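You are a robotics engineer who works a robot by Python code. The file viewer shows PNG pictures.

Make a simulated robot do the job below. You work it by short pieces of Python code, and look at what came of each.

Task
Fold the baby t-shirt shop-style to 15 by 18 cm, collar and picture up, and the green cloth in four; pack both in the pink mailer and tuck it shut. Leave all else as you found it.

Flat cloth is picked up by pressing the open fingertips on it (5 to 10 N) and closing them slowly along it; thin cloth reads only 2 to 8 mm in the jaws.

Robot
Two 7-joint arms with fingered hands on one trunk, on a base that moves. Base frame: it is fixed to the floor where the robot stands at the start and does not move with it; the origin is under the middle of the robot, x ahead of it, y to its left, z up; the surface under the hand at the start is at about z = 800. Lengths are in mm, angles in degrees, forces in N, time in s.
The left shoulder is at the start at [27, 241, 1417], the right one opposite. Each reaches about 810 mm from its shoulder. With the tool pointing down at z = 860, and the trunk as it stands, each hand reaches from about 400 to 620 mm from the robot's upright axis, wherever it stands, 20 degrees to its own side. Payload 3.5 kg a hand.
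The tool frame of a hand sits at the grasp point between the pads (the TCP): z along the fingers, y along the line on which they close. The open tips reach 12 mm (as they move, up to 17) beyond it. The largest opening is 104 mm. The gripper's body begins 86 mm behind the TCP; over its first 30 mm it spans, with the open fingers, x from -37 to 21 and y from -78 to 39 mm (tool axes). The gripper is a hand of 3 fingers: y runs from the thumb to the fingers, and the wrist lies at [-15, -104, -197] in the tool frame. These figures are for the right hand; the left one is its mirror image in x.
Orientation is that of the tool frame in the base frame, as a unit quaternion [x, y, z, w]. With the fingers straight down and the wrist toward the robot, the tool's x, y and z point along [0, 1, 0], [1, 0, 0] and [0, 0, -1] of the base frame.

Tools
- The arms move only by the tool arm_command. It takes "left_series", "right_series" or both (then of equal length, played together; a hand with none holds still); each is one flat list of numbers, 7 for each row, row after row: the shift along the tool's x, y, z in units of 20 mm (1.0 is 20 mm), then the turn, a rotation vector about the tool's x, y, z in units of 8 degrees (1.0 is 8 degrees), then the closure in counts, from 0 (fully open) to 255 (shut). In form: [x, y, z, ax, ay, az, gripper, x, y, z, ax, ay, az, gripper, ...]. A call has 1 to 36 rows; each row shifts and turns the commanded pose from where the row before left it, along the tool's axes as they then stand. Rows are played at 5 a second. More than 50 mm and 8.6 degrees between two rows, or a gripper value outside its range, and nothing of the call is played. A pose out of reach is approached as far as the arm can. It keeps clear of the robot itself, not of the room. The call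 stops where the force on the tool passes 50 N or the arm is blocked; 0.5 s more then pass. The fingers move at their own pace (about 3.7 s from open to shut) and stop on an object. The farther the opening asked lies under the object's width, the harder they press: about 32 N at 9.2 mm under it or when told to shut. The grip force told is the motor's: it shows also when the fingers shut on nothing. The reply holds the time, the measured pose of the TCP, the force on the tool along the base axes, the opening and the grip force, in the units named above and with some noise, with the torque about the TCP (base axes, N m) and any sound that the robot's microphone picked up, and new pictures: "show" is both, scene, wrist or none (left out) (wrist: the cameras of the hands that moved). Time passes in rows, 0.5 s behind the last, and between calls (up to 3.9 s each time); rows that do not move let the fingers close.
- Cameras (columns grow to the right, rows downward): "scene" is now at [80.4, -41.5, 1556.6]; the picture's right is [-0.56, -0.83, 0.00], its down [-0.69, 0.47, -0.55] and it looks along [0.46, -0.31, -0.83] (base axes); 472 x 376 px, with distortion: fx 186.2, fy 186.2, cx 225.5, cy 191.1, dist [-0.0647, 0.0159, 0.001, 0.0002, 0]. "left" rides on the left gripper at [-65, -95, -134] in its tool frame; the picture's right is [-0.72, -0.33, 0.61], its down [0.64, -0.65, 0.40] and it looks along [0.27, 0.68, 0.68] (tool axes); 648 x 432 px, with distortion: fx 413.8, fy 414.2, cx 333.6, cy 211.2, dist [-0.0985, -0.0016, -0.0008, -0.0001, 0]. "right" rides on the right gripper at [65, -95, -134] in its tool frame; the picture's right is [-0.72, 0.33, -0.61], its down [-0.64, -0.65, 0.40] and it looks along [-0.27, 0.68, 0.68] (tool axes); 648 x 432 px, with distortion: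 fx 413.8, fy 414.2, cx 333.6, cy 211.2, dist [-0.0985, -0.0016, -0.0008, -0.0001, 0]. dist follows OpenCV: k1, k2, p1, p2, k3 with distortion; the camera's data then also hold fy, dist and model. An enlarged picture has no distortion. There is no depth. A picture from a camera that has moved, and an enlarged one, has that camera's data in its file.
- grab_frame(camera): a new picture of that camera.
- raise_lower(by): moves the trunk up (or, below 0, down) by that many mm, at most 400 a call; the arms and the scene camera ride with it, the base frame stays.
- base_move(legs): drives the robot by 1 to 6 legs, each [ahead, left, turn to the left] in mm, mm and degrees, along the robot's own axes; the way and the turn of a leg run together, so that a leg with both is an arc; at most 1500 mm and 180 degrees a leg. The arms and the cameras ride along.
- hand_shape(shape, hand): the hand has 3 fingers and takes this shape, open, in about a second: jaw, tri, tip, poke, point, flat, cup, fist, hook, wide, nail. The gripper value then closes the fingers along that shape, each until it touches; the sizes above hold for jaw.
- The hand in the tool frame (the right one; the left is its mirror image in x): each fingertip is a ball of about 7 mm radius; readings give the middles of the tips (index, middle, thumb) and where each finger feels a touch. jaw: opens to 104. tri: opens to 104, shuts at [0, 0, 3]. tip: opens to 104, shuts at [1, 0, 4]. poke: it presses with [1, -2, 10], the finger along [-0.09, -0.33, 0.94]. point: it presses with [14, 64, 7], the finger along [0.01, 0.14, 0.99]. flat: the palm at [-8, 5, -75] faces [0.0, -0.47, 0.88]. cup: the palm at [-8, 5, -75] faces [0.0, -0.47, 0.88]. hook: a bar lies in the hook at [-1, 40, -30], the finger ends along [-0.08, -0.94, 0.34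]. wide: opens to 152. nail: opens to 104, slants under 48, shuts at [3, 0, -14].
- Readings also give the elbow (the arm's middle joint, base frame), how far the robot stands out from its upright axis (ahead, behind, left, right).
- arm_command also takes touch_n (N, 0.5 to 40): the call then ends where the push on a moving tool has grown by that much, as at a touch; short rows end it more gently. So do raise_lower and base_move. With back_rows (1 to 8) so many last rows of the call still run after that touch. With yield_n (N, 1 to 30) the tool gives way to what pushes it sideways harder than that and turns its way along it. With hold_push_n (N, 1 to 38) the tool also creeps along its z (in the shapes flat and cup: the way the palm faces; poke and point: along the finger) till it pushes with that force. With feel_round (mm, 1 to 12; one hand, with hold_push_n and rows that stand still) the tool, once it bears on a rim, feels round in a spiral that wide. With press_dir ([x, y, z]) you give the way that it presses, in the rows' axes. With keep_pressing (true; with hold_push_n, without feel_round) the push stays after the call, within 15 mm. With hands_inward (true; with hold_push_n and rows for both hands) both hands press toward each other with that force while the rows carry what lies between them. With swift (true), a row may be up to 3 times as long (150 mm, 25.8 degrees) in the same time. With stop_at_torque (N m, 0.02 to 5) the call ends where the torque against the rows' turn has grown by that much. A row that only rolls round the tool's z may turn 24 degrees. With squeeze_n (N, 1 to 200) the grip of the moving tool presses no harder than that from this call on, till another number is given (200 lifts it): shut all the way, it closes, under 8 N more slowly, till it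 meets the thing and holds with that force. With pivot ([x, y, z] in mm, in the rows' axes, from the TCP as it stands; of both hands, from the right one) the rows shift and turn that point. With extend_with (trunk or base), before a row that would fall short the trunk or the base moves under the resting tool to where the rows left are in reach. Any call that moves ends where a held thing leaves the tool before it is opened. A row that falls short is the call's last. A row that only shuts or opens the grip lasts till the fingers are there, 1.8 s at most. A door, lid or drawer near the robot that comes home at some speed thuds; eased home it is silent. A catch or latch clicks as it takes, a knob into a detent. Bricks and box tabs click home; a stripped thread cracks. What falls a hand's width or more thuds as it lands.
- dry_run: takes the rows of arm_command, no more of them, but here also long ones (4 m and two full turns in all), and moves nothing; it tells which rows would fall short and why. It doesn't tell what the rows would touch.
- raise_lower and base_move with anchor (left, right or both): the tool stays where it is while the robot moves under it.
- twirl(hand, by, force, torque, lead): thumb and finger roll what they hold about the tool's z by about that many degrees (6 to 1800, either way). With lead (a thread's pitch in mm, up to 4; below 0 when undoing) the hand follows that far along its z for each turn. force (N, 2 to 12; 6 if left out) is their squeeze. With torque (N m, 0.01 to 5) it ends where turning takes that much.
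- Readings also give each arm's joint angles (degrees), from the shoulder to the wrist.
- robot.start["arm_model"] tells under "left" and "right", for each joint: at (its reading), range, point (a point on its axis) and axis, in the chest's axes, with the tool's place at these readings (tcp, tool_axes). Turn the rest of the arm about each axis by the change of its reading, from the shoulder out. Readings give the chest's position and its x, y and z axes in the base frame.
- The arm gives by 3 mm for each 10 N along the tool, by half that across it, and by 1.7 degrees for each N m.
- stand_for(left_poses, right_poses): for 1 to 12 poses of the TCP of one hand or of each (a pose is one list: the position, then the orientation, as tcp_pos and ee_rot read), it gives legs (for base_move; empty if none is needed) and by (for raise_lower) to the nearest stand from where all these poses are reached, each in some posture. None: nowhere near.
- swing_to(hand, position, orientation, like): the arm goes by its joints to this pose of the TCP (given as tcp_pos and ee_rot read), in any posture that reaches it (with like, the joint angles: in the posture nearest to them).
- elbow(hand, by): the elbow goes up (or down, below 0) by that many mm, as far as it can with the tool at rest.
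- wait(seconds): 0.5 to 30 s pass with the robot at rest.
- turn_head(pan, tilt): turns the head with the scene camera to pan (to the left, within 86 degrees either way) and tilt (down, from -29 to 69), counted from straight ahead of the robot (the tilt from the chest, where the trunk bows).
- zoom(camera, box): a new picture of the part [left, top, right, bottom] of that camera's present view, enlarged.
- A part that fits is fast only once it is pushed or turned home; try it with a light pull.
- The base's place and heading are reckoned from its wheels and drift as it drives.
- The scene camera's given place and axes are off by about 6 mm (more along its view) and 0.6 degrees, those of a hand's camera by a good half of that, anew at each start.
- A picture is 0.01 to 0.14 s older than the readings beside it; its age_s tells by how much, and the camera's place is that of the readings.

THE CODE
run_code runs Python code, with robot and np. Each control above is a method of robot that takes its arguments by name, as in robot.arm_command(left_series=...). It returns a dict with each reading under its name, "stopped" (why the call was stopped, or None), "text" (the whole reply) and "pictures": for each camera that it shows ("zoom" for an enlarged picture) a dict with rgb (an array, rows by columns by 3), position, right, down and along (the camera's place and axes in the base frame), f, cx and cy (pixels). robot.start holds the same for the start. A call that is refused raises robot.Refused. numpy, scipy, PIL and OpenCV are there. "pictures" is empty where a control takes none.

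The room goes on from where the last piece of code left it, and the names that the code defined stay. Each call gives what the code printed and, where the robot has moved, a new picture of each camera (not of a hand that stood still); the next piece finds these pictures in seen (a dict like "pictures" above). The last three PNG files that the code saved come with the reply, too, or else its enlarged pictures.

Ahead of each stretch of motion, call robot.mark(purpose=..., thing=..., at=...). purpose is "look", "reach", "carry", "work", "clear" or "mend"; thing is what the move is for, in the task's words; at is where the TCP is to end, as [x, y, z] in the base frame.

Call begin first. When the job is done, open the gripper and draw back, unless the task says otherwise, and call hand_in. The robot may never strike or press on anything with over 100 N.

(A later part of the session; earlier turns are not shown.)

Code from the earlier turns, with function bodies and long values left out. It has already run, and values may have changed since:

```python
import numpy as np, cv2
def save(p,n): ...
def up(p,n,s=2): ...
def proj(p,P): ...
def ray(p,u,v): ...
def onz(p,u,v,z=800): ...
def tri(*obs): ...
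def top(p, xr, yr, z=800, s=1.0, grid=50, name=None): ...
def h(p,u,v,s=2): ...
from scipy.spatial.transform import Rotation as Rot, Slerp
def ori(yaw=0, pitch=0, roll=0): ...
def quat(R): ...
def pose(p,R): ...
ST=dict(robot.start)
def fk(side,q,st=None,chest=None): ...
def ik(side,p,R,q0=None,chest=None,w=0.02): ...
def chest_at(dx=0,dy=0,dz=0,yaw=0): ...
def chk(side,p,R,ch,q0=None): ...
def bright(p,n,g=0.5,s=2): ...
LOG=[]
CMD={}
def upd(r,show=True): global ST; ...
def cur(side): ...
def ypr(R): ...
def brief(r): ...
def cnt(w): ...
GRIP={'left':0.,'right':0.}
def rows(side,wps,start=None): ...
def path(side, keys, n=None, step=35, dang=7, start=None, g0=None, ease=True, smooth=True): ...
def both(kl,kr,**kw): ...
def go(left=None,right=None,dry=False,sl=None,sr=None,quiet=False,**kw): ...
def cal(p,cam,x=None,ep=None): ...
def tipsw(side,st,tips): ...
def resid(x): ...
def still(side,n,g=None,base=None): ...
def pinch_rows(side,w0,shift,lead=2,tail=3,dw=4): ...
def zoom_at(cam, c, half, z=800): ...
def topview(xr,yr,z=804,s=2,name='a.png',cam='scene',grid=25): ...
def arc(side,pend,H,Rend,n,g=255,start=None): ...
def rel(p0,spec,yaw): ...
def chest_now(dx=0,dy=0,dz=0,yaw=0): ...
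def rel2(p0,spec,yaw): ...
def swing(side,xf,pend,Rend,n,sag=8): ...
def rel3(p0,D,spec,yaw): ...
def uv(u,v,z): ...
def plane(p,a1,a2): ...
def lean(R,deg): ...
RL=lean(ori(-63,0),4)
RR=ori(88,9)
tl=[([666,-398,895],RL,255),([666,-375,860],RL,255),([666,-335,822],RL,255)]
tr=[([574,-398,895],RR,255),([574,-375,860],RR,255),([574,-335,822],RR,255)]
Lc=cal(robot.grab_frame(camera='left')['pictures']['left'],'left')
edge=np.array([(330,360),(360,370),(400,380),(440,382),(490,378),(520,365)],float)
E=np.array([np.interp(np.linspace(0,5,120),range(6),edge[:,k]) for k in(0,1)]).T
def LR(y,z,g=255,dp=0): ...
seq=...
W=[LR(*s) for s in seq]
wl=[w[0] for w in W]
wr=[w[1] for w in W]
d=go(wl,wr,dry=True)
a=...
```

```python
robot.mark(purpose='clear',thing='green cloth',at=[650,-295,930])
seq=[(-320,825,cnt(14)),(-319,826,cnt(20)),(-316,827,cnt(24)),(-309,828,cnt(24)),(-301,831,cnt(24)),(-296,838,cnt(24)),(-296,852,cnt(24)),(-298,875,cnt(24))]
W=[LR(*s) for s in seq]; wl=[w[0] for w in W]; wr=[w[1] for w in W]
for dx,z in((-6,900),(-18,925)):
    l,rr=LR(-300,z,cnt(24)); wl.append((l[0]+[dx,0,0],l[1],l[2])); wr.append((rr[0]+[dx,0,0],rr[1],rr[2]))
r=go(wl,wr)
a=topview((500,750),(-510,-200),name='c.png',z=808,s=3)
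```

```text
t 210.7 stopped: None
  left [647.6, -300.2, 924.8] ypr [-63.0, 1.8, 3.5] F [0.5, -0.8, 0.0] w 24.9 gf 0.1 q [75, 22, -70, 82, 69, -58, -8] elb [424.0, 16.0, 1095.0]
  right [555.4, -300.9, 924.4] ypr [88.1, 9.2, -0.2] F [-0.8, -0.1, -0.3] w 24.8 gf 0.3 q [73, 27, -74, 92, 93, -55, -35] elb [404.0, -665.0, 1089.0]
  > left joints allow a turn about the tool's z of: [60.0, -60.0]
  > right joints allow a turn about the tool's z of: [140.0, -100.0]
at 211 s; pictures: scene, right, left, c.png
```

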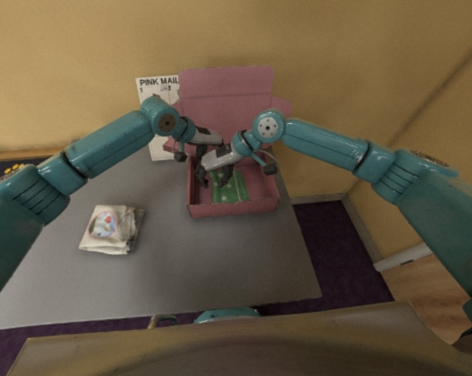

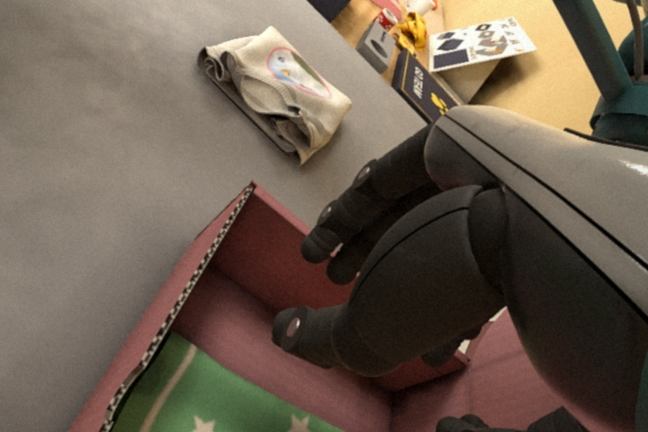

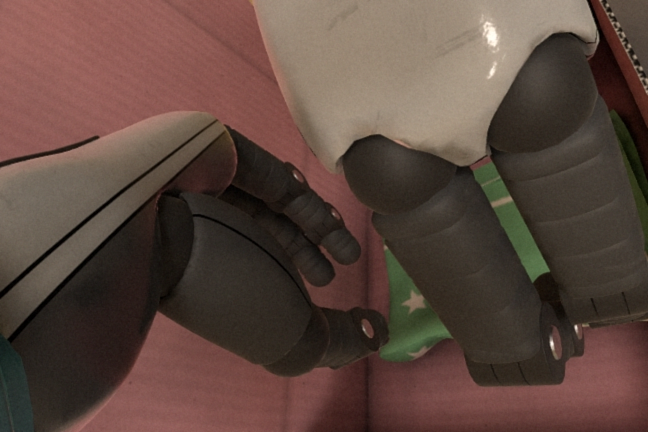

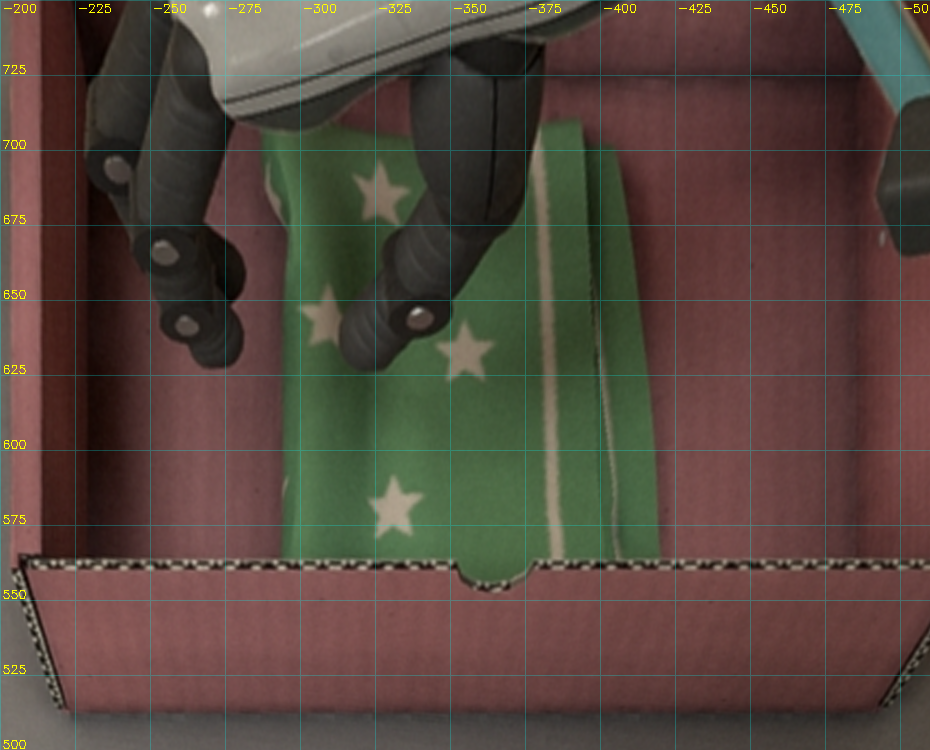

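```python
robot.mark(purpose='reach',thing='baby t-shirt, fold',at=[557,100,900])
wl,wr=both([([558,-195,925],ori(-88,5),cnt(46))],[([466,-186,925],ori(85,-5),cnt(46))],step=34)
d=go(wl,wr,dry=True)
if 'every row is in reach' in d['text']:
    r=go(wl,wr,quiet=True)
    a=topview((500,750),(-510,-200),name='c.png',z=808,s=3)
    r=upd(robot.base_move(legs=[[0,290,0]])); print(r['robot x, y, heading'])
    _=top(cal(robot.grab_frame(camera='left')['pictures']['left'],'left'),(380,620),(-80,160),z=818,s=3.3,grid=25,name='a.png')
    _=top(cal(robot.grab_frame(camera='right')['pictures']['right'],'right'),(380,620),(-80,160),z=818,s=3.3,grid=25,name='b.png')
```

```text
every row is in reach
left fingertips at the last pose, as now bent (base frame): [[553.0, -215.0, 923.0], [570.0, -214.0, 923.0], [557.0, -176.0, 920.0]]
right fingertips at the last pose, as now bent (base frame): [[462.0, -167.0, 920.0], [479.0, -167.0, 920.0], [465.0, -206.0, 924.0]]
t 214.6 stopped: None
  left [562.1, 90.7, 924.6] ypr [-88.2, 5.0, 0.1] F [0.4, -0.3, 0.1] w 44.9 gf 0.1 q [66, 43, -63, 98, 96, -65, -44] elb [370.0, 404.0, 1086.0]
  right [470.3, 100.8, 925.3] ypr [84.7, -4.9, 0.0] F [-0.3, 0.0, 0.0] w 44.9 gf 0.0 q [80, 5, -84, 96, 71, -64, 3] elb [438.0, -264.0, 1110.0]
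[83.1, -19.0, -0.9]
at 215 s; pictures: scene, right, left, c.png, a.png, b.png
```

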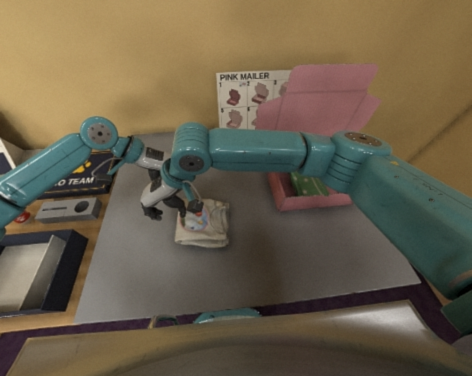

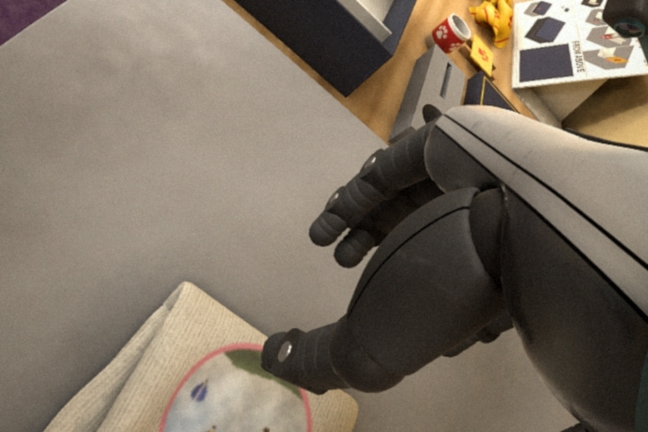

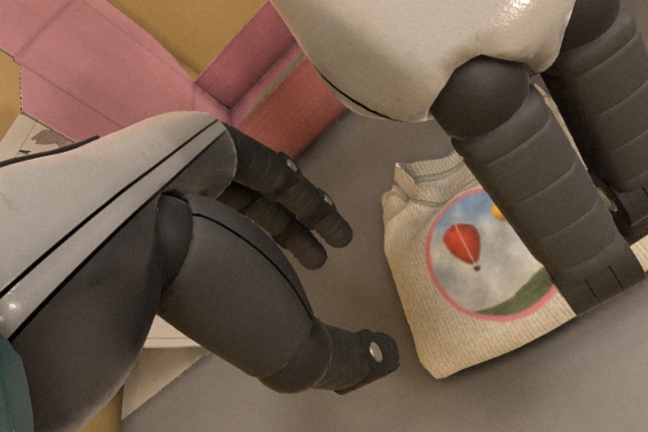

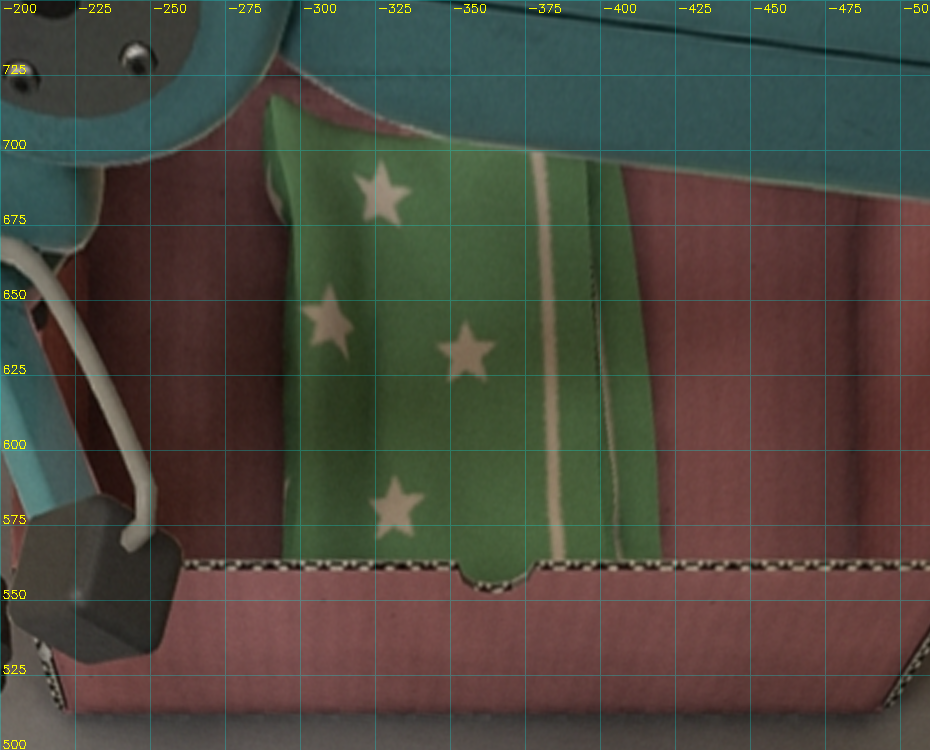

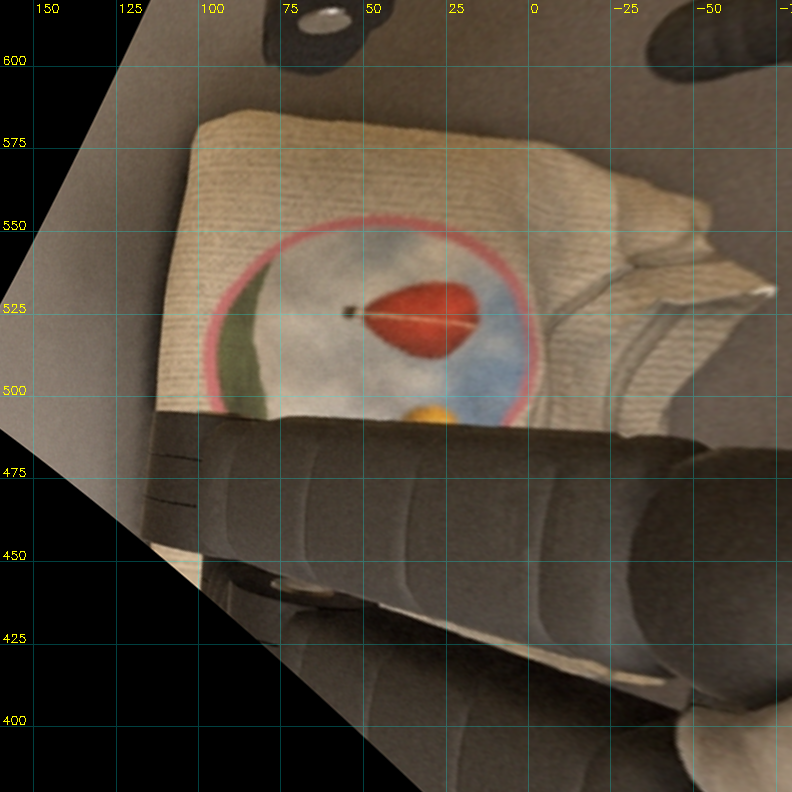

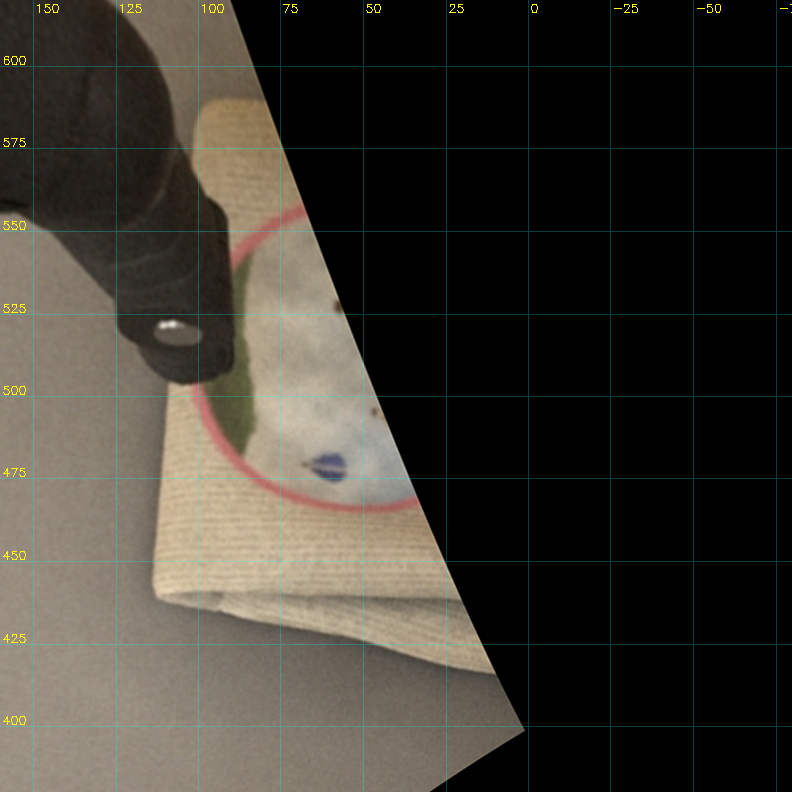

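```python
wl,wr=both([([556,87,821],ori(-90,8),cnt(45))],[([467,94,821],ori(85,-8),cnt(45))],step=20)
d=go(wl,wr,dry=True)
r=go(wl,wr)
robot.mark(purpose='carry',thing='baby t-shirt',at=[666,-290,835])
r=go(pinch_rows('left',45,14,lead=6,tail=5),pinch_rows('right',45,-14,lead=6,tail=5),hold_push_n=6,squeeze_n=22)
print(r['left_fingertips'],r['right_fingertips'])
pl,Rl=cur('left');pr,Rr=cur('right')
wl,wr=both([(pl+[-1,-2,30],Rl,255),(pl+[-3,-10,72],ori(-88,5),255)],[(pr+[0,-3,30],Rr,255),(pr+[-1,-12,72],ori(86,-4),255)],step=16)
r=go(wl,wr); print(r['left_fingertips'],r['right_fingertips'])
a=robot.zoom(camera='scene',box=[160,170,260,260])['pictures']['zoom']; up(a,'a.png',2)
```

```text
every row is in reach
left fingertips at the last pose, as now bent (base frame): [[550.0, 56.0, 821.0], [567.0, 56.0, 821.0], [556.0, 117.0, 814.0]]
right fingertips at the last pose, as now bent (base frame): [[464.0, 123.0, 813.0], [481.0, 122.0, 813.0], [466.0, 63.0, 822.0]]
t 216.4 stopped: None
  left [555.9, 87.3, 821.5] ypr [-90.1, 7.9, 0.1] F [0.7, 0.2, 0.7] w 45.0 gf 0.1 q [55, 39, -63, 88, 96, -58, -60] elb [352.0, 388.0, 1038.0]
  right [466.6, 94.8, 821.0] ypr [85.0, -7.6, 0.2] F [-0.3, 0.2, 0.9] w 45.8 gf 0.1 q [70, 4, -91, 87, 64, -57, -2] elb [418.0, -256.0, 1061.0]
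  > left joints allow a turn about the tool's z of: [130.0, -80.0]
  > right joints allow a turn about the tool's z of: [110.0, -70.0]
t 220.7 stopped: None
  left [555.0, 72.2, 817.9] ypr [-90.1, 8.1, 0.1] F [-2.0, 1.1, 6.5] w 9.3 gf 21.8 q [55, 37, -64, 87, 94, -57, -58] elb [356.0, 379.0, 1034.0]
  right [464.9, 80.1, 815.8] ypr [85.1, -7.7, 0.0] F [0.7, 1.1, 6.5] w 9.4 gf 22.4 q [70, 7, -91, 90, 64, -57, -2] elb [416.0, -270.0, 1058.0]
  > left joints allow a turn about the tool's z of: [130.0, -80.0]
  > right joints allow a turn about the tool's z of: [110.0, -70.0]
[[-3.8, 10.2, 3.9], [10.8, 10.7, 2.8], [-0.5, -8.4, 0.7]] [[4.7, 11.2, 3.5], [-9.8, 11.1, 3.2], [1.1, -8.0, 0.9]]
t 222.4 stopped: None
  left [553.0, 62.1, 886.8] ypr [-88.2, 5.2, -0.1] F [0.3, 0.1, -0.3] w 6.1 gf 22.0 q [62, 38, -63, 97, 90, -62, -42] elb [371.0, 386.0, 1061.0]
  right [464.1, 67.2, 885.0] ypr [85.8, -4.4, -0.2] F [0.3, 0.0, -0.2] w 8.8 gf 22.0 q [74, 12, -85, 101, 68, -61, 0] elb [426.0, -299.0, 1083.0]
  > left joints allow a turn about the tool's z of: [140.0, -80.0]
  > right joints allow a turn about the tool's z of: [140.0, -80.0]
[[-0.5, 9.7, 4.0], [9.7, 8.7, 3.2], [-0.3, -8.6, 2.3]] [[4.7, 11.2, 3.5], [-9.7, 9.4, 2.9], [1.1, -8.0, 0.9]]
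at 222 s; pictures: scene, right, left, a.png
```

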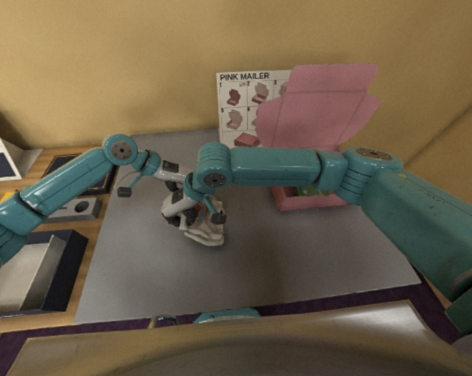

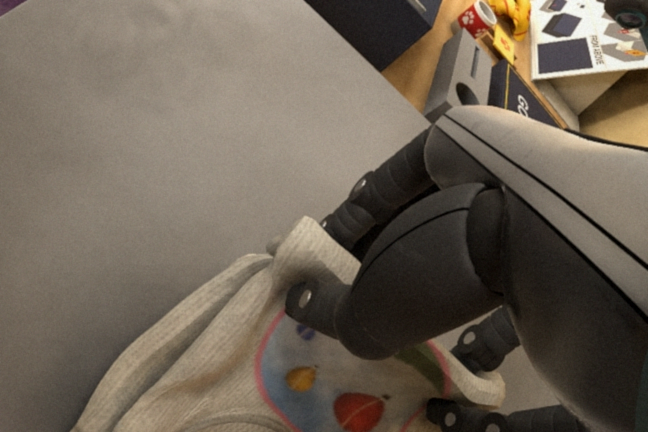

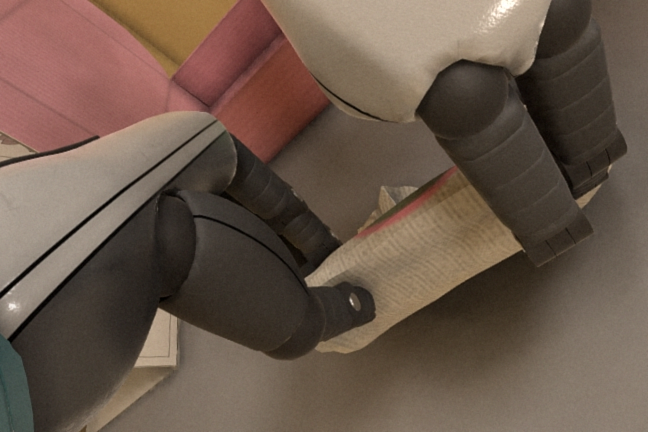

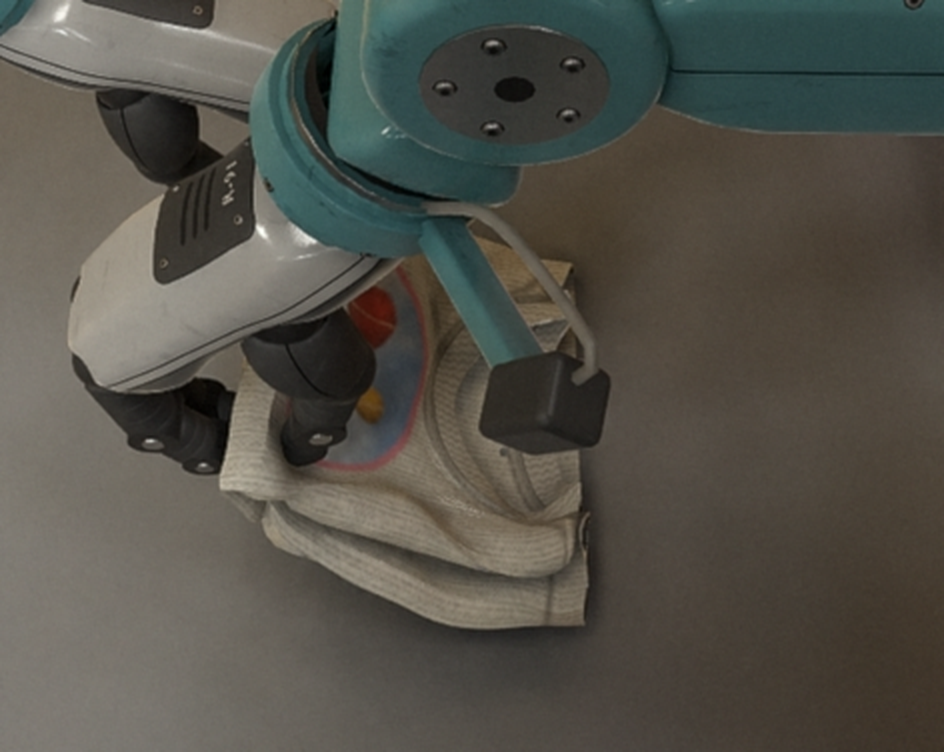

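```python
import inspect
print(ST.keys()); print(CMD); print(GRIP)
for c in ('scene','left','right'):
    r=robot.grab_frame(camera=c)
    p=r['pictures'][c]
    up(p,c+'_now.png',2 if c=='scene' else 1.5)
print(r['text'])
```

```text
dict_keys(['stopped', 'text', 'time_s', 'left_tcp_pos', 'left_ee_rot', 'left_wrist_force', 'left_torque', 'left_gripper_width', 'left_finger_force', 'left_shape', 'left_fingertips', 'left_joint angles', 'left_elbow', 'right_tcp_pos', 'right_ee_rot', 'right_wrist_force', 'right_torque', 'right_gripper_width', 'right_finger_force', 'right_shape', 'right_fingertips', 'right_joint angles', 'right_elbow', 'trunk travel left (down, up)', 'robot x, y, heading', 'stands out', 'chest position', 'chest axes', 'head pan, tilt', 'pictures', 'arm_model', "left joints allow a turn about the tool's z of", "right joints allow a turn about the tool's z of", 'left hand out of reach, approached as far as the arm can', 'left_mean force', 'right_mean force', 'left_touch', 'right_touch', 'stopped in row 4 (right hand)'])
{'left': (array([552. ,  62.2, 889.9]), array([[ 9.99390827e-01,  3.47666936e-02,  3.04169156e-03],
       [ 3.48994967e-02, -9.95587843e-01, -8.71026498e-02],
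       [-2.16840434e-19,  8.71557427e-02, -9.96194698e-01]])), 'right': (array([463.9,  68.1, 887.8]), array([[-9.97564050e-01,  6.95865505e-02, -4.86596563e-03],
       [ 6.97564737e-02,  9.95134034e-01, -6.95865505e-02],
       [ 1.73472348e-18, -6.97564737e-02, -9.97564050e-01]]))}
{'left': 255.0, 'right': 255.0}
taken
at 227 s; pictures: scene_now.png, left_now.png, right_now.png
```

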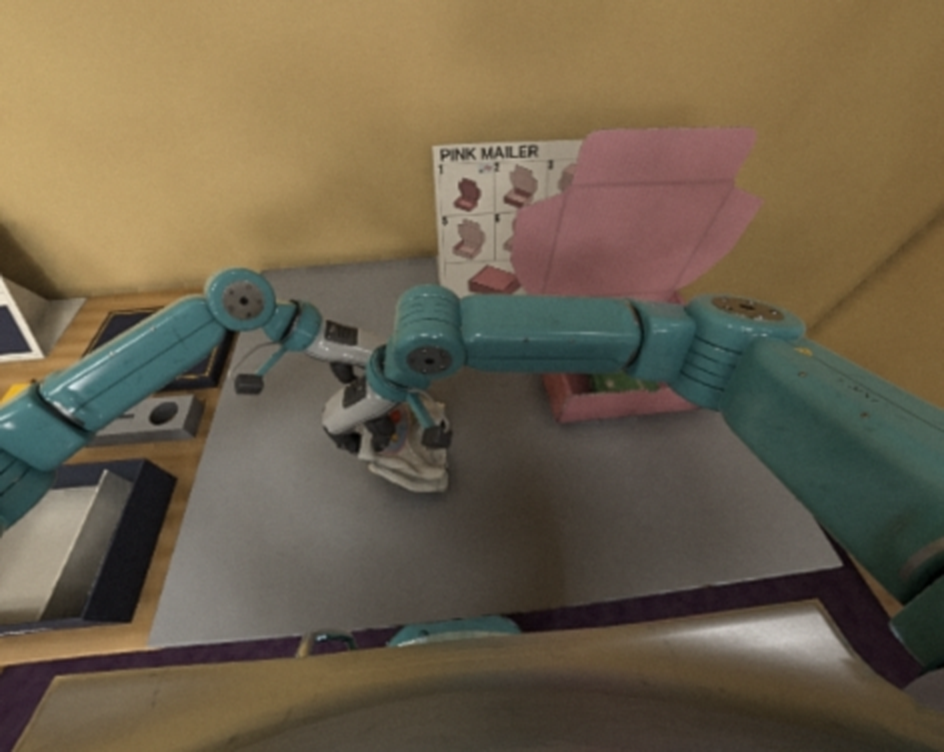

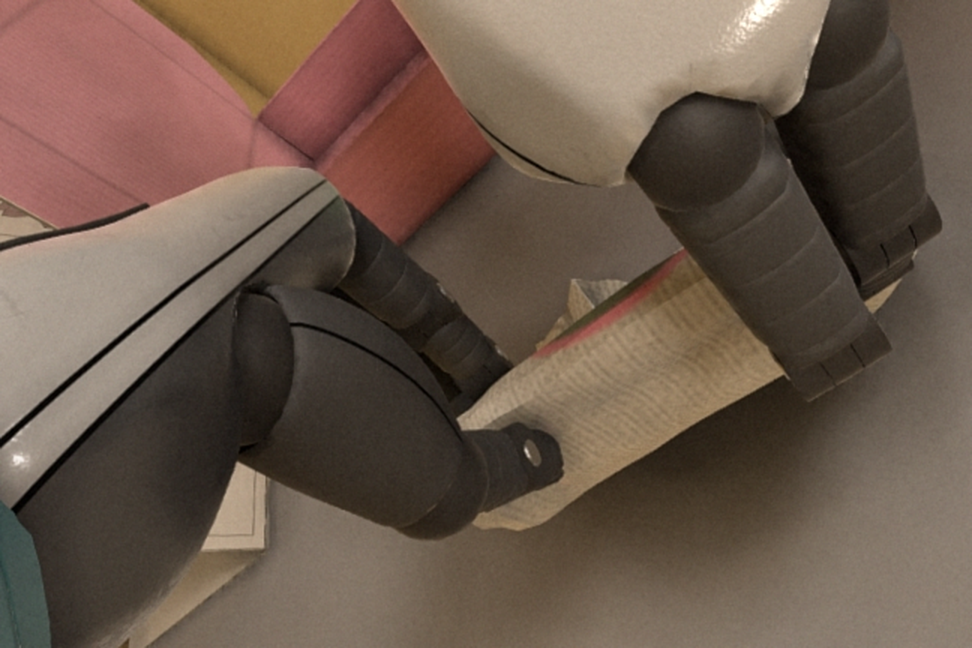

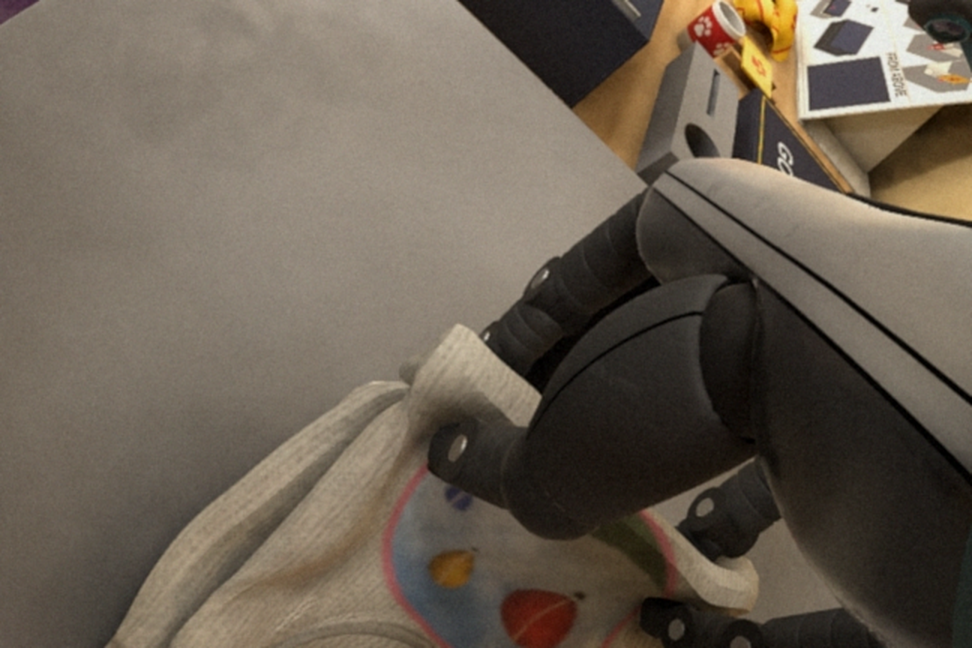

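```python
print({k:ST[k] for k in ('chest position','chest axes','robot x, y, heading','trunk travel left (down, up)','left_joint angles','right_joint angles','left_elbow','right_elbow','left_gripper_width','right_gripper_width')})
def LR2(y,z,g=255,xc=622,dp=0,sep=89,dy=5):
    return (np.array([xc+sep/2,y+dy/2,z]),lean(ori(-77,3+dp),7),g),(np.array([xc-sep/2,y-dy/2,z]),lean(ori(91,4-dp),2),g)
kl=[(np.array([553,20,945.]),ori(-86,5),255),(np.array([556,-30,995.]),ori(-83,4),255),LR2(-135,1062)[0]]
kr=[(np.array([464,22,943.]),ori(87,-3),255),(np.array([467,-32,993.]),ori(89,0),255),LR2(-135,1062)[1]]
wl,wr=both(kl,kr,step=22)
print(len(wl))
print([round(float(np.linalg.norm(a[0]-b[0])),1) for a,b in zip(wl,wr)])
go(left=wl,right=wr,dry=True)
ch=chest_now()
for s,k in zip(('left','right'),LR2(-135,1062)):
    print(chk(s,k[0],k[1],ch,q0=ST[s+'_joint angles']))
# history at the box with the cloth
for L in LOG:
    if 'left_tcp_pos' in L and 'right_tcp_pos' in L and L['left_tcp_pos'][1]<-200:
        print(L.get('time_s'),np.round(L['left_tcp_pos']),np.round(L['right_tcp_pos']),L.get('chest position'),L.get('robot x, y, heading'),L.get('right_elbow'),L.get('left_elbow'))
```

```text
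{'chest position': [132.4, -18.3, 1201.1], 'chest axes': [[0.9912, -0.0156, -0.1313], [0.0158, 0.9999, 0.0001], [0.1313, -0.0021, 0.9913]], 'robot x, y, heading': [83.1, -18.5, -0.9], 'trunk travel left (down, up)': [-295.0, 459.0], 'left_joint angles': [61.7, 38.4, -63.4, 96.8, 90.1, -62.2, -42.3], 'right_joint angles': [74.5, 12.1, -85.4, 100.6, 67.5, -60.9, 0.2], 'left_elbow': [371.0, 386.0, 1061.0], 'right_elbow': [426.0, -299.0, 1083.0], 'left_gripper_width': 6.1, 'right_gripper_width': 8.8}
18
[89.1, 89.1, 89.1, 89.1, 89.0, 89.0, 89.1, 89.1, 89.2, 89.4, 89.5, 89.5, 89.5, 89.4, 89.3, 89.3, 89.2, 89.1]
every row is in reach
left fingertips at the last pose, as now bent (base frame): [[669.0, -143.0, 1057.0], [680.0, -140.0, 1060.0], [666.0, -125.0, 1058.0]]
right fingertips at the last pose, as now bent (base frame): [[574.0, -127.0, 1057.0], [589.0, -128.0, 1059.0], [578.0, -146.0, 1059.0]]
left [ 666.5 -132.5 1062. ] q=[92.0, -0.0, -66.0, 58.0, 82.0, -66.0, -25.0] err=0.0,0.0 elbow=[457.0, 188.0, 1179.0] wrist=[632.0, -17.0, 1251.0]
right [ 577.5 -137.5 1062. ] q=[82.0, 38.0, -57.0, 92.0, 104.0, -81.0, -40.0] err=0.0,0.0 elbow=[395.0, -428.0, 1147.0] wrist=[588.0, -255.0, 1252.0]
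70.2 [ 536. -352. 1004.] [ 369. -471. 1005.] [43.4, -254.6, 1316.2] [21.3, -255.6, -0.4] [149.0, -770.0, 1223.0] [329.0, -75.0, 1175.0]
72.9 [ 328. -294.  872.] [ 304. -479.  860.] [43.6, -255.0, 1316.5] [21.3, -255.8, -0.4] [66.0, -751.0, 1152.0] [-0.0, 42.0, 1025.0]
74.4 [ 348. -315.  830.] [ 302. -476.  816.] [43.2, -255.1, 1316.5] [21.3, -255.8, -0.4] [71.0, -742.0, 1139.0] [28.0, 20.0, 1017.0]
76.9 [ 349. -314.  835.] [ 302. -476.  816.] [43.4, -255.2, 1316.5] [21.3, -255.8, -0.4] [71.0, -742.0, 1139.0] [25.0, 17.0, 1017.0]
80.1 [ 349. -314.  835.] [ 313. -470.  812.] [43.2, -255.0, 1316.5] [21.3, -255.8, -0.4] [77.0, -734.9, 1131.0] [25.0, 18.0, 1017.0]
83.2 [ 420. -213. 1063.] [ 419. -402. 1060.] [43.6, -255.1, 1315.9] [21.3, -255.8, -0.4] [149.0, -737.0, 1155.0] [140.0, 29.0, 1024.0]
84.5 [ 422. -202. 1062.] [ 421. -412. 1062.] [43.5, -255.2, 1315.5] [21.3, -255.8, -0.4] [148.0, -733.0, 1147.0] [139.0, 39.0, 1025.0]
86.0 [ 422. -201. 1130.] [ 422. -412. 1130.] [33.7, -255.1, 1386.2] [21.3, -255.8, -0.4] [127.0, -708.0, 1184.0] [125.0, 24.0, 1093.0]
93.8 [ 474. -203.  916.] [ 486. -408.  946.] [-115.1, -254.2, 1386.2] [-127.5, -255.9, -0.7] [127.0, -560.0, 1194.0] [128.0, -25.0, 1178.0]
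97.6 [ 238. -205. 1124.] [ 236. -408. 1152.] [-115.4, -254.3, 1386.4] [-127.5, -255.9, -0.7] [67.0, -682.0, 1214.0] [80.0, 37.0, 1142.0]
105.8 [ 496. -206.  924.] [ 509. -403.  949.] [-115.7, -254.2, 1386.6] [-127.5, -255.9, -0.7] [149.0, -535.0, 1215.0] [151.0, -44.0, 1208.0]
124.8 [ 422. -201.  813.] [ 302. -197.  811.] [52.6, -306.7, 1266.4] [23.0, -304.5, -0.6] [243.0, -574.0, 1017.0] [260.0, 100.0, 1091.0]
126.2 [ 421. -222.  850.] [ 303. -220.  847.] [53.5, -306.7, 1266.3] [23.0, -304.5, -0.6] [243.0, -610.0, 1023.0] [276.0, 93.0, 1103.0]
128.5 [ 421. -222.  850.] [ 317. -184.  814.] [53.4, -306.8, 1266.3] [23.0, -304.5, -0.6] [236.0, -556.0, 1011.0] [276.0, 93.0, 1103.0]
132.2 [ 421. -222.  850.] [ 314. -198.  812.] [53.2, -306.8, 1266.3] [23.0, -304.5, -0.6] [232.0, -571.0, 1009.0] [276.0, 93.0, 1103.0]
133.5 [ 421. -231.  858.] [ 302. -229.  856.] [53.4, -306.7, 1266.3] [23.0, -304.5, -0.6] [239.0, -620.0, 1023.0] [282.0, 87.0, 1104.0]
136.2 [ 415. -381.  822.] [ 298. -369.  822.] [53.4, -306.7, 1266.3] [23.0, -304.5, -0.6] [164.0, -760.0, 1069.0] [323.0, -90.0, 1091.0]
139.1 [ 411. -440.  864.] [ 282. -437.  864.] [53.5, -306.8, 1266.0] [23.0, -304.5, -0.6] [182.0, -782.0, 1108.0] [314.0, -73.0, 1078.0]
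142.4 [ 408. -344.  818.] [ 371. -580.  930.] [53.4, -306.8, 1266.5] [23.0, -304.5, -0.6] [94.0, -848.0, 1237.0] [208.0, -65.0, 992.0]
146.3 [ 395. -344.  812.] [ 371. -579.  930.] [53.1, -306.6, 1266.5] [23.0, -304.5, -0.6] [95.0, -848.0, 1236.0] [198.0, -62.0, 988.0]
148.0 [ 396. -337.  889.] [ 371. -579.  930.] [53.5, -306.7, 1266.4] [23.1, -304.5, -0.6] [95.0, -848.0, 1236.0] [214.0, -47.0, 996.0]
156.2 [ 377. -399.  824.] [ 371. -579.  930.] [53.4, -306.7, 1266.4] [23.0, -304.5, -0.6] [94.0, -848.0, 1236.0] [318.0, -119.0, 1090.0]
158.7 [ 381. -395.  827.] [ 371. -579.  930.] [53.4, -306.8, 1266.3] [23.0, -304.5, -0.6] [95.0, -848.0, 1236.0] [319.0, -116.0, 1092.0]
160.5 [ 425. -378.  858.] [ 371. -579.  930.] [53.4, -306.8, 1266.3] [23.0, -304.5, -0.6] [94.0, -848.0, 1236.0] [322.0, -58.0, 1089.0]
163.2 [ 425. -378.  858.] [ 331. -407.  818.] [53.3, -306.7, 1266.4] [23.0, -304.5, -0.6] [178.0, -774.0, 1094.0] [322.0, -58.0, 1089.0]
165.4 [ 425. -378.  858.] [ 335. -395.  823.] [53.4, -306.8, 1266.3] [23.0, -304.5, -0.6] [181.0, -767.0, 1087.0] [322.0, -58.0, 1089.0]
167.1 [ 425. -378.  858.] [ 318. -384.  858.] [53.1, -306.7, 1267.2] [23.0, -304.5, -0.6] [232.0, -759.0, 1121.0] [322.0, -58.0, 1089.0]
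169.5 [ 404. -256.  884.] [ 286. -280.  885.] [53.4, -306.7, 1266.5] [23.0, -304.5, -0.6] [296.0, -659.0, 1095.0] [266.0, 97.0, 1095.0]
172.0 [ 423. -349.  826.] [ 312. -372.  826.] [53.6, -306.6, 1266.1] [23.0, -304.5, -0.6] [210.0, -746.0, 1083.0] [319.0, -62.0, 1084.0]
174.7 [ 437. -391.  874.] [ 320. -424.  874.] [53.4, -306.8, 1266.8] [23.0, -304.5, -0.6] [247.0, -764.0, 1147.0] [308.0, -27.0, 1076.0]
176.1 [ 444. -402.  846.] [ 320. -424.  874.] [53.3, -306.7, 1266.8] [23.0, -304.5, -0.6] [247.0, -764.0, 1147.0] [310.0, -50.0, 1074.0]
177.0 [ 444. -402.  846.] [ 320. -424.  874.] [53.3, -306.8, 1266.8] [23.0, -304.5, -0.6] [247.0, -764.0, 1147.0] [310.0, -50.0, 1074.0]
178.5 [ 434. -326.  865.] [ 341. -314.  866.] [53.4, -306.8, 1266.3] [23.0, -304.5, -0.6] [293.0, -674.0, 1101.0] [291.0, 32.0, 1076.0]
179.4 [ 434. -326.  865.] [ 341. -314.  866.] [53.5, -306.8, 1266.3] [23.0, -304.5, -0.6] [293.0, -675.0, 1102.0] [291.0, 32.0, 1076.0]
181.4 [ 434. -326.  865.] [ 341. -314.  866.] [53.4, -306.8, 1266.3] [23.0, -304.5, -0.6] [293.0, -675.0, 1102.0] [291.0, 32.0, 1076.0]
182.6 [ 433. -322.  817.] [ 339. -311.  817.] [53.4, -306.8, 1266.5] [23.0, -304.5, -0.6] [280.0, -666.0, 1081.0] [282.0, 24.0, 1063.0]
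186.7 [ 433. -337.  813.] [ 339. -324.  812.] [52.9, -306.6, 1266.5] [23.0, -304.5, -0.6] [275.0, -678.0, 1082.0] [285.0, 10.0, 1060.0]
188.4 [ 436. -350.  874.] [ 341. -342.  872.] [53.4, -306.8, 1266.5] [23.0, -304.5, -0.6] [281.0, -703.9, 1112.0] [302.0, 10.0, 1079.0]
190.5 [ 480. -372. 1021.] [ 388. -372. 1021.] [53.3, -306.8, 1267.0] [23.0, -304.5, -0.6] [295.0, -737.0, 1191.0] [349.0, -18.0, 1145.0]
194.3 [ 540. -373. 1020.] [ 448. -373. 1021.] [113.0, -307.3, 1267.0] [81.3, -305.6, -0.3] [354.0, -738.0, 1191.0] [408.0, -19.0, 1145.0]
196.1 [ 539. -373. 1022.] [ 446. -373. 1022.] [128.2, -307.4, 1203.7] [81.6, -305.6, -0.3] [376.0, -739.0, 1155.0] [435.0, -20.0, 1108.0]
205.2 [ 666. -400.  924.] [ 574. -400.  924.] [129.3, -307.4, 1200.8] [81.6, -305.6, -0.3] [374.0, -719.0, 1093.0] [435.0, -91.0, 1093.9]
208.3 [ 667. -320.  825.] [ 574. -320.  825.] [129.3, -307.2, 1200.8] [81.6, -305.6, -0.3] [389.0, -649.0, 1046.0] [418.0, -29.0, 1058.0]
210.7 [ 648. -300.  925.] [ 555. -301.  924.] [129.3, -307.4, 1201.1] [81.6, -305.6, -0.3] [404.0, -665.0, 1089.0] [424.0, 16.0, 1095.0]
at 228 s; pictures: scene
```

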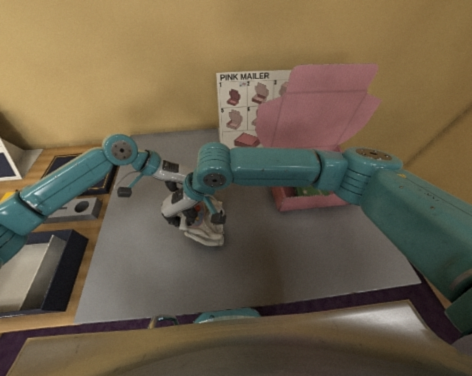

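```python
robot.mark(purpose='carry',thing='baby t-shirt',at=[622,-135,1062])
r=go(left=wl,right=wr,show='both')
for c in ('left','right'):
    up(r['pictures'][c],c+'_now.png',1.5)
z=robot.zoom(camera='scene',box=[150,70,330,230])
up(z['pictures']['zoom'],'z.png',1.5)
```

```text
t 231.8 stopped: None
  left [667.7, -132.7, 1060.7] ypr [-77.4, 4.1, 7.0] F [-0.6, -0.5, -0.2] w 5.5 gf 22.0 q [91, -1, -64, 57, 80, -68, -25] elb [456.0, 184.0, 1175.0]
  right [579.1, -138.2, 1061.1] ypr [91.3, 4.1, -1.7] F [0.3, 0.1, -0.3] w 8.8 gf 21.5 q [86, 39, -64, 92, 108, -78, -42] elb [394.0, -434.0, 1162.0]
  > left joints allow a turn about the tool's z of: [20.0, -80.0]
  > right joints allow a turn about the tool's z of: [150.0, -100.0]
at 232 s; pictures: scene, right, left, left_now.png, right_now.png, z.png
```

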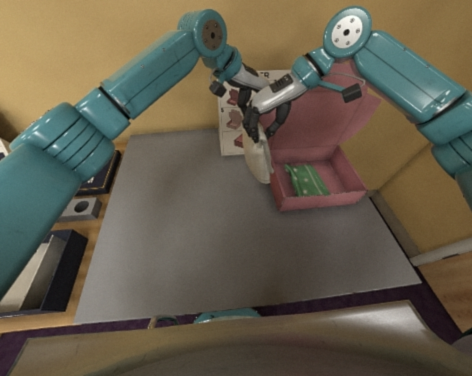

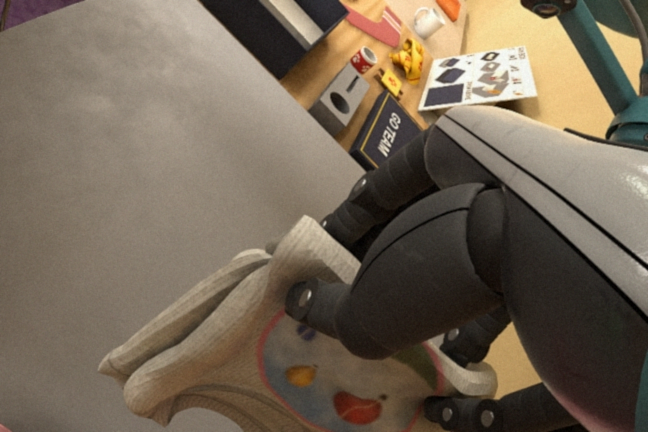

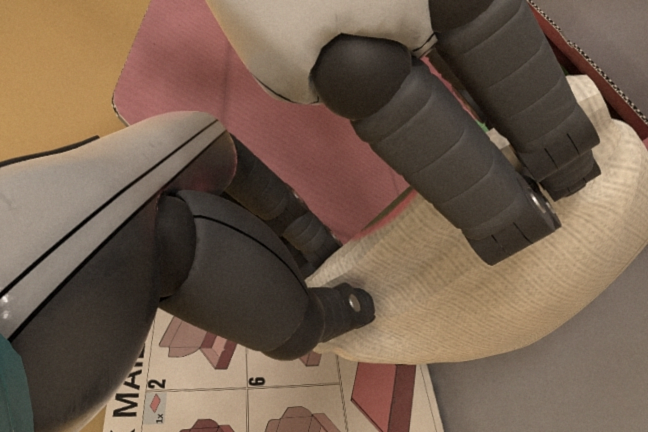

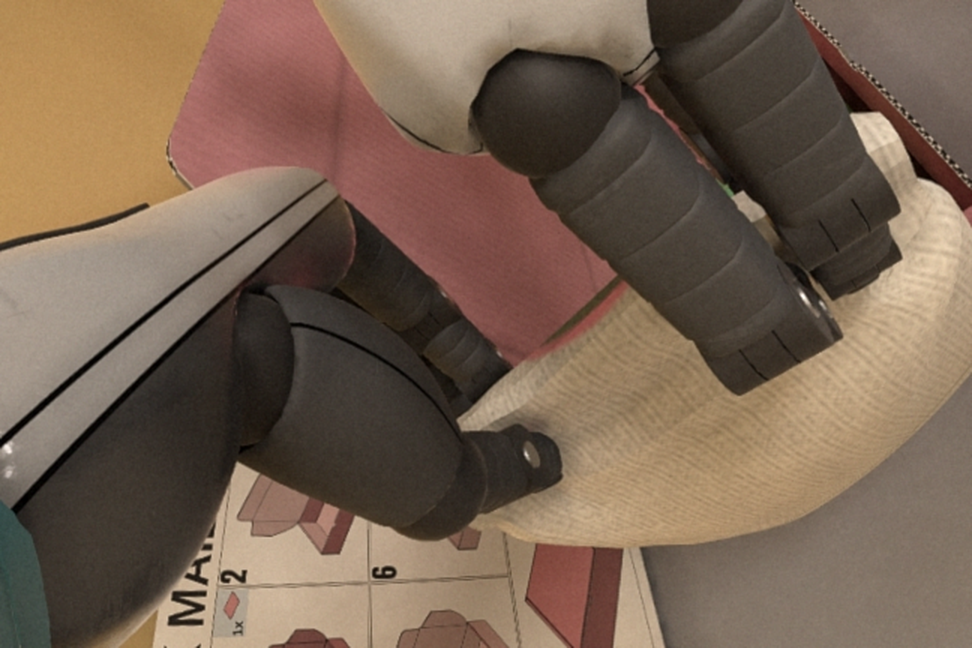

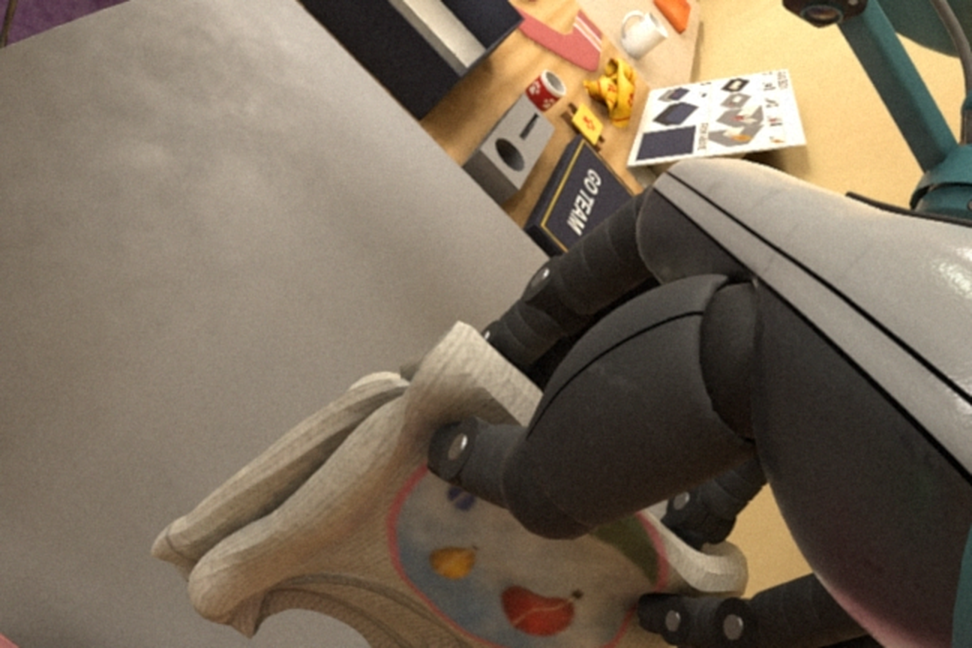

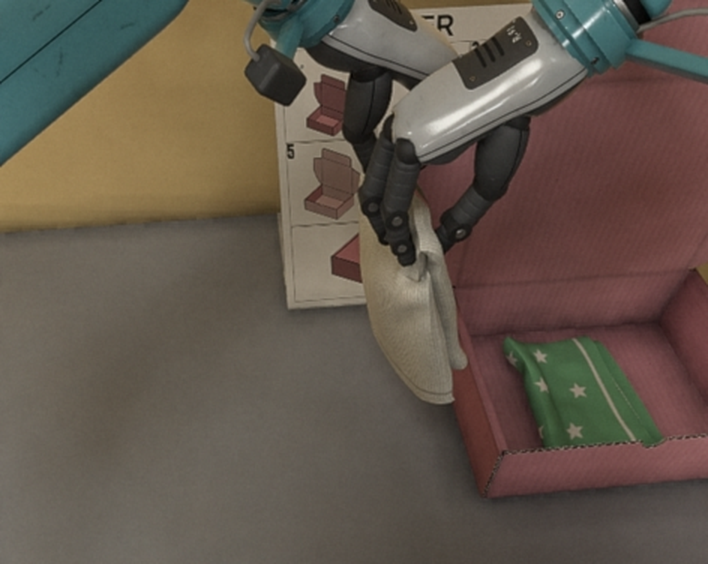

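```python
pz=cal(robot.zoom(camera='scene',box=[215,100,305,200])['pictures']['zoom'],'scene')
pr=cal(robot.grab_frame(camera='right')['pictures']['right'],'right')
pl=cal(robot.grab_frame(camera='left')['pictures']['left'],'left')
print(pz['rgb'].shape)
up(pz,'z.png',2); up(pr,'r.png',2)
```

```text
(376, 472, 3)
at 232 s; pictures: z.png, r.png
```

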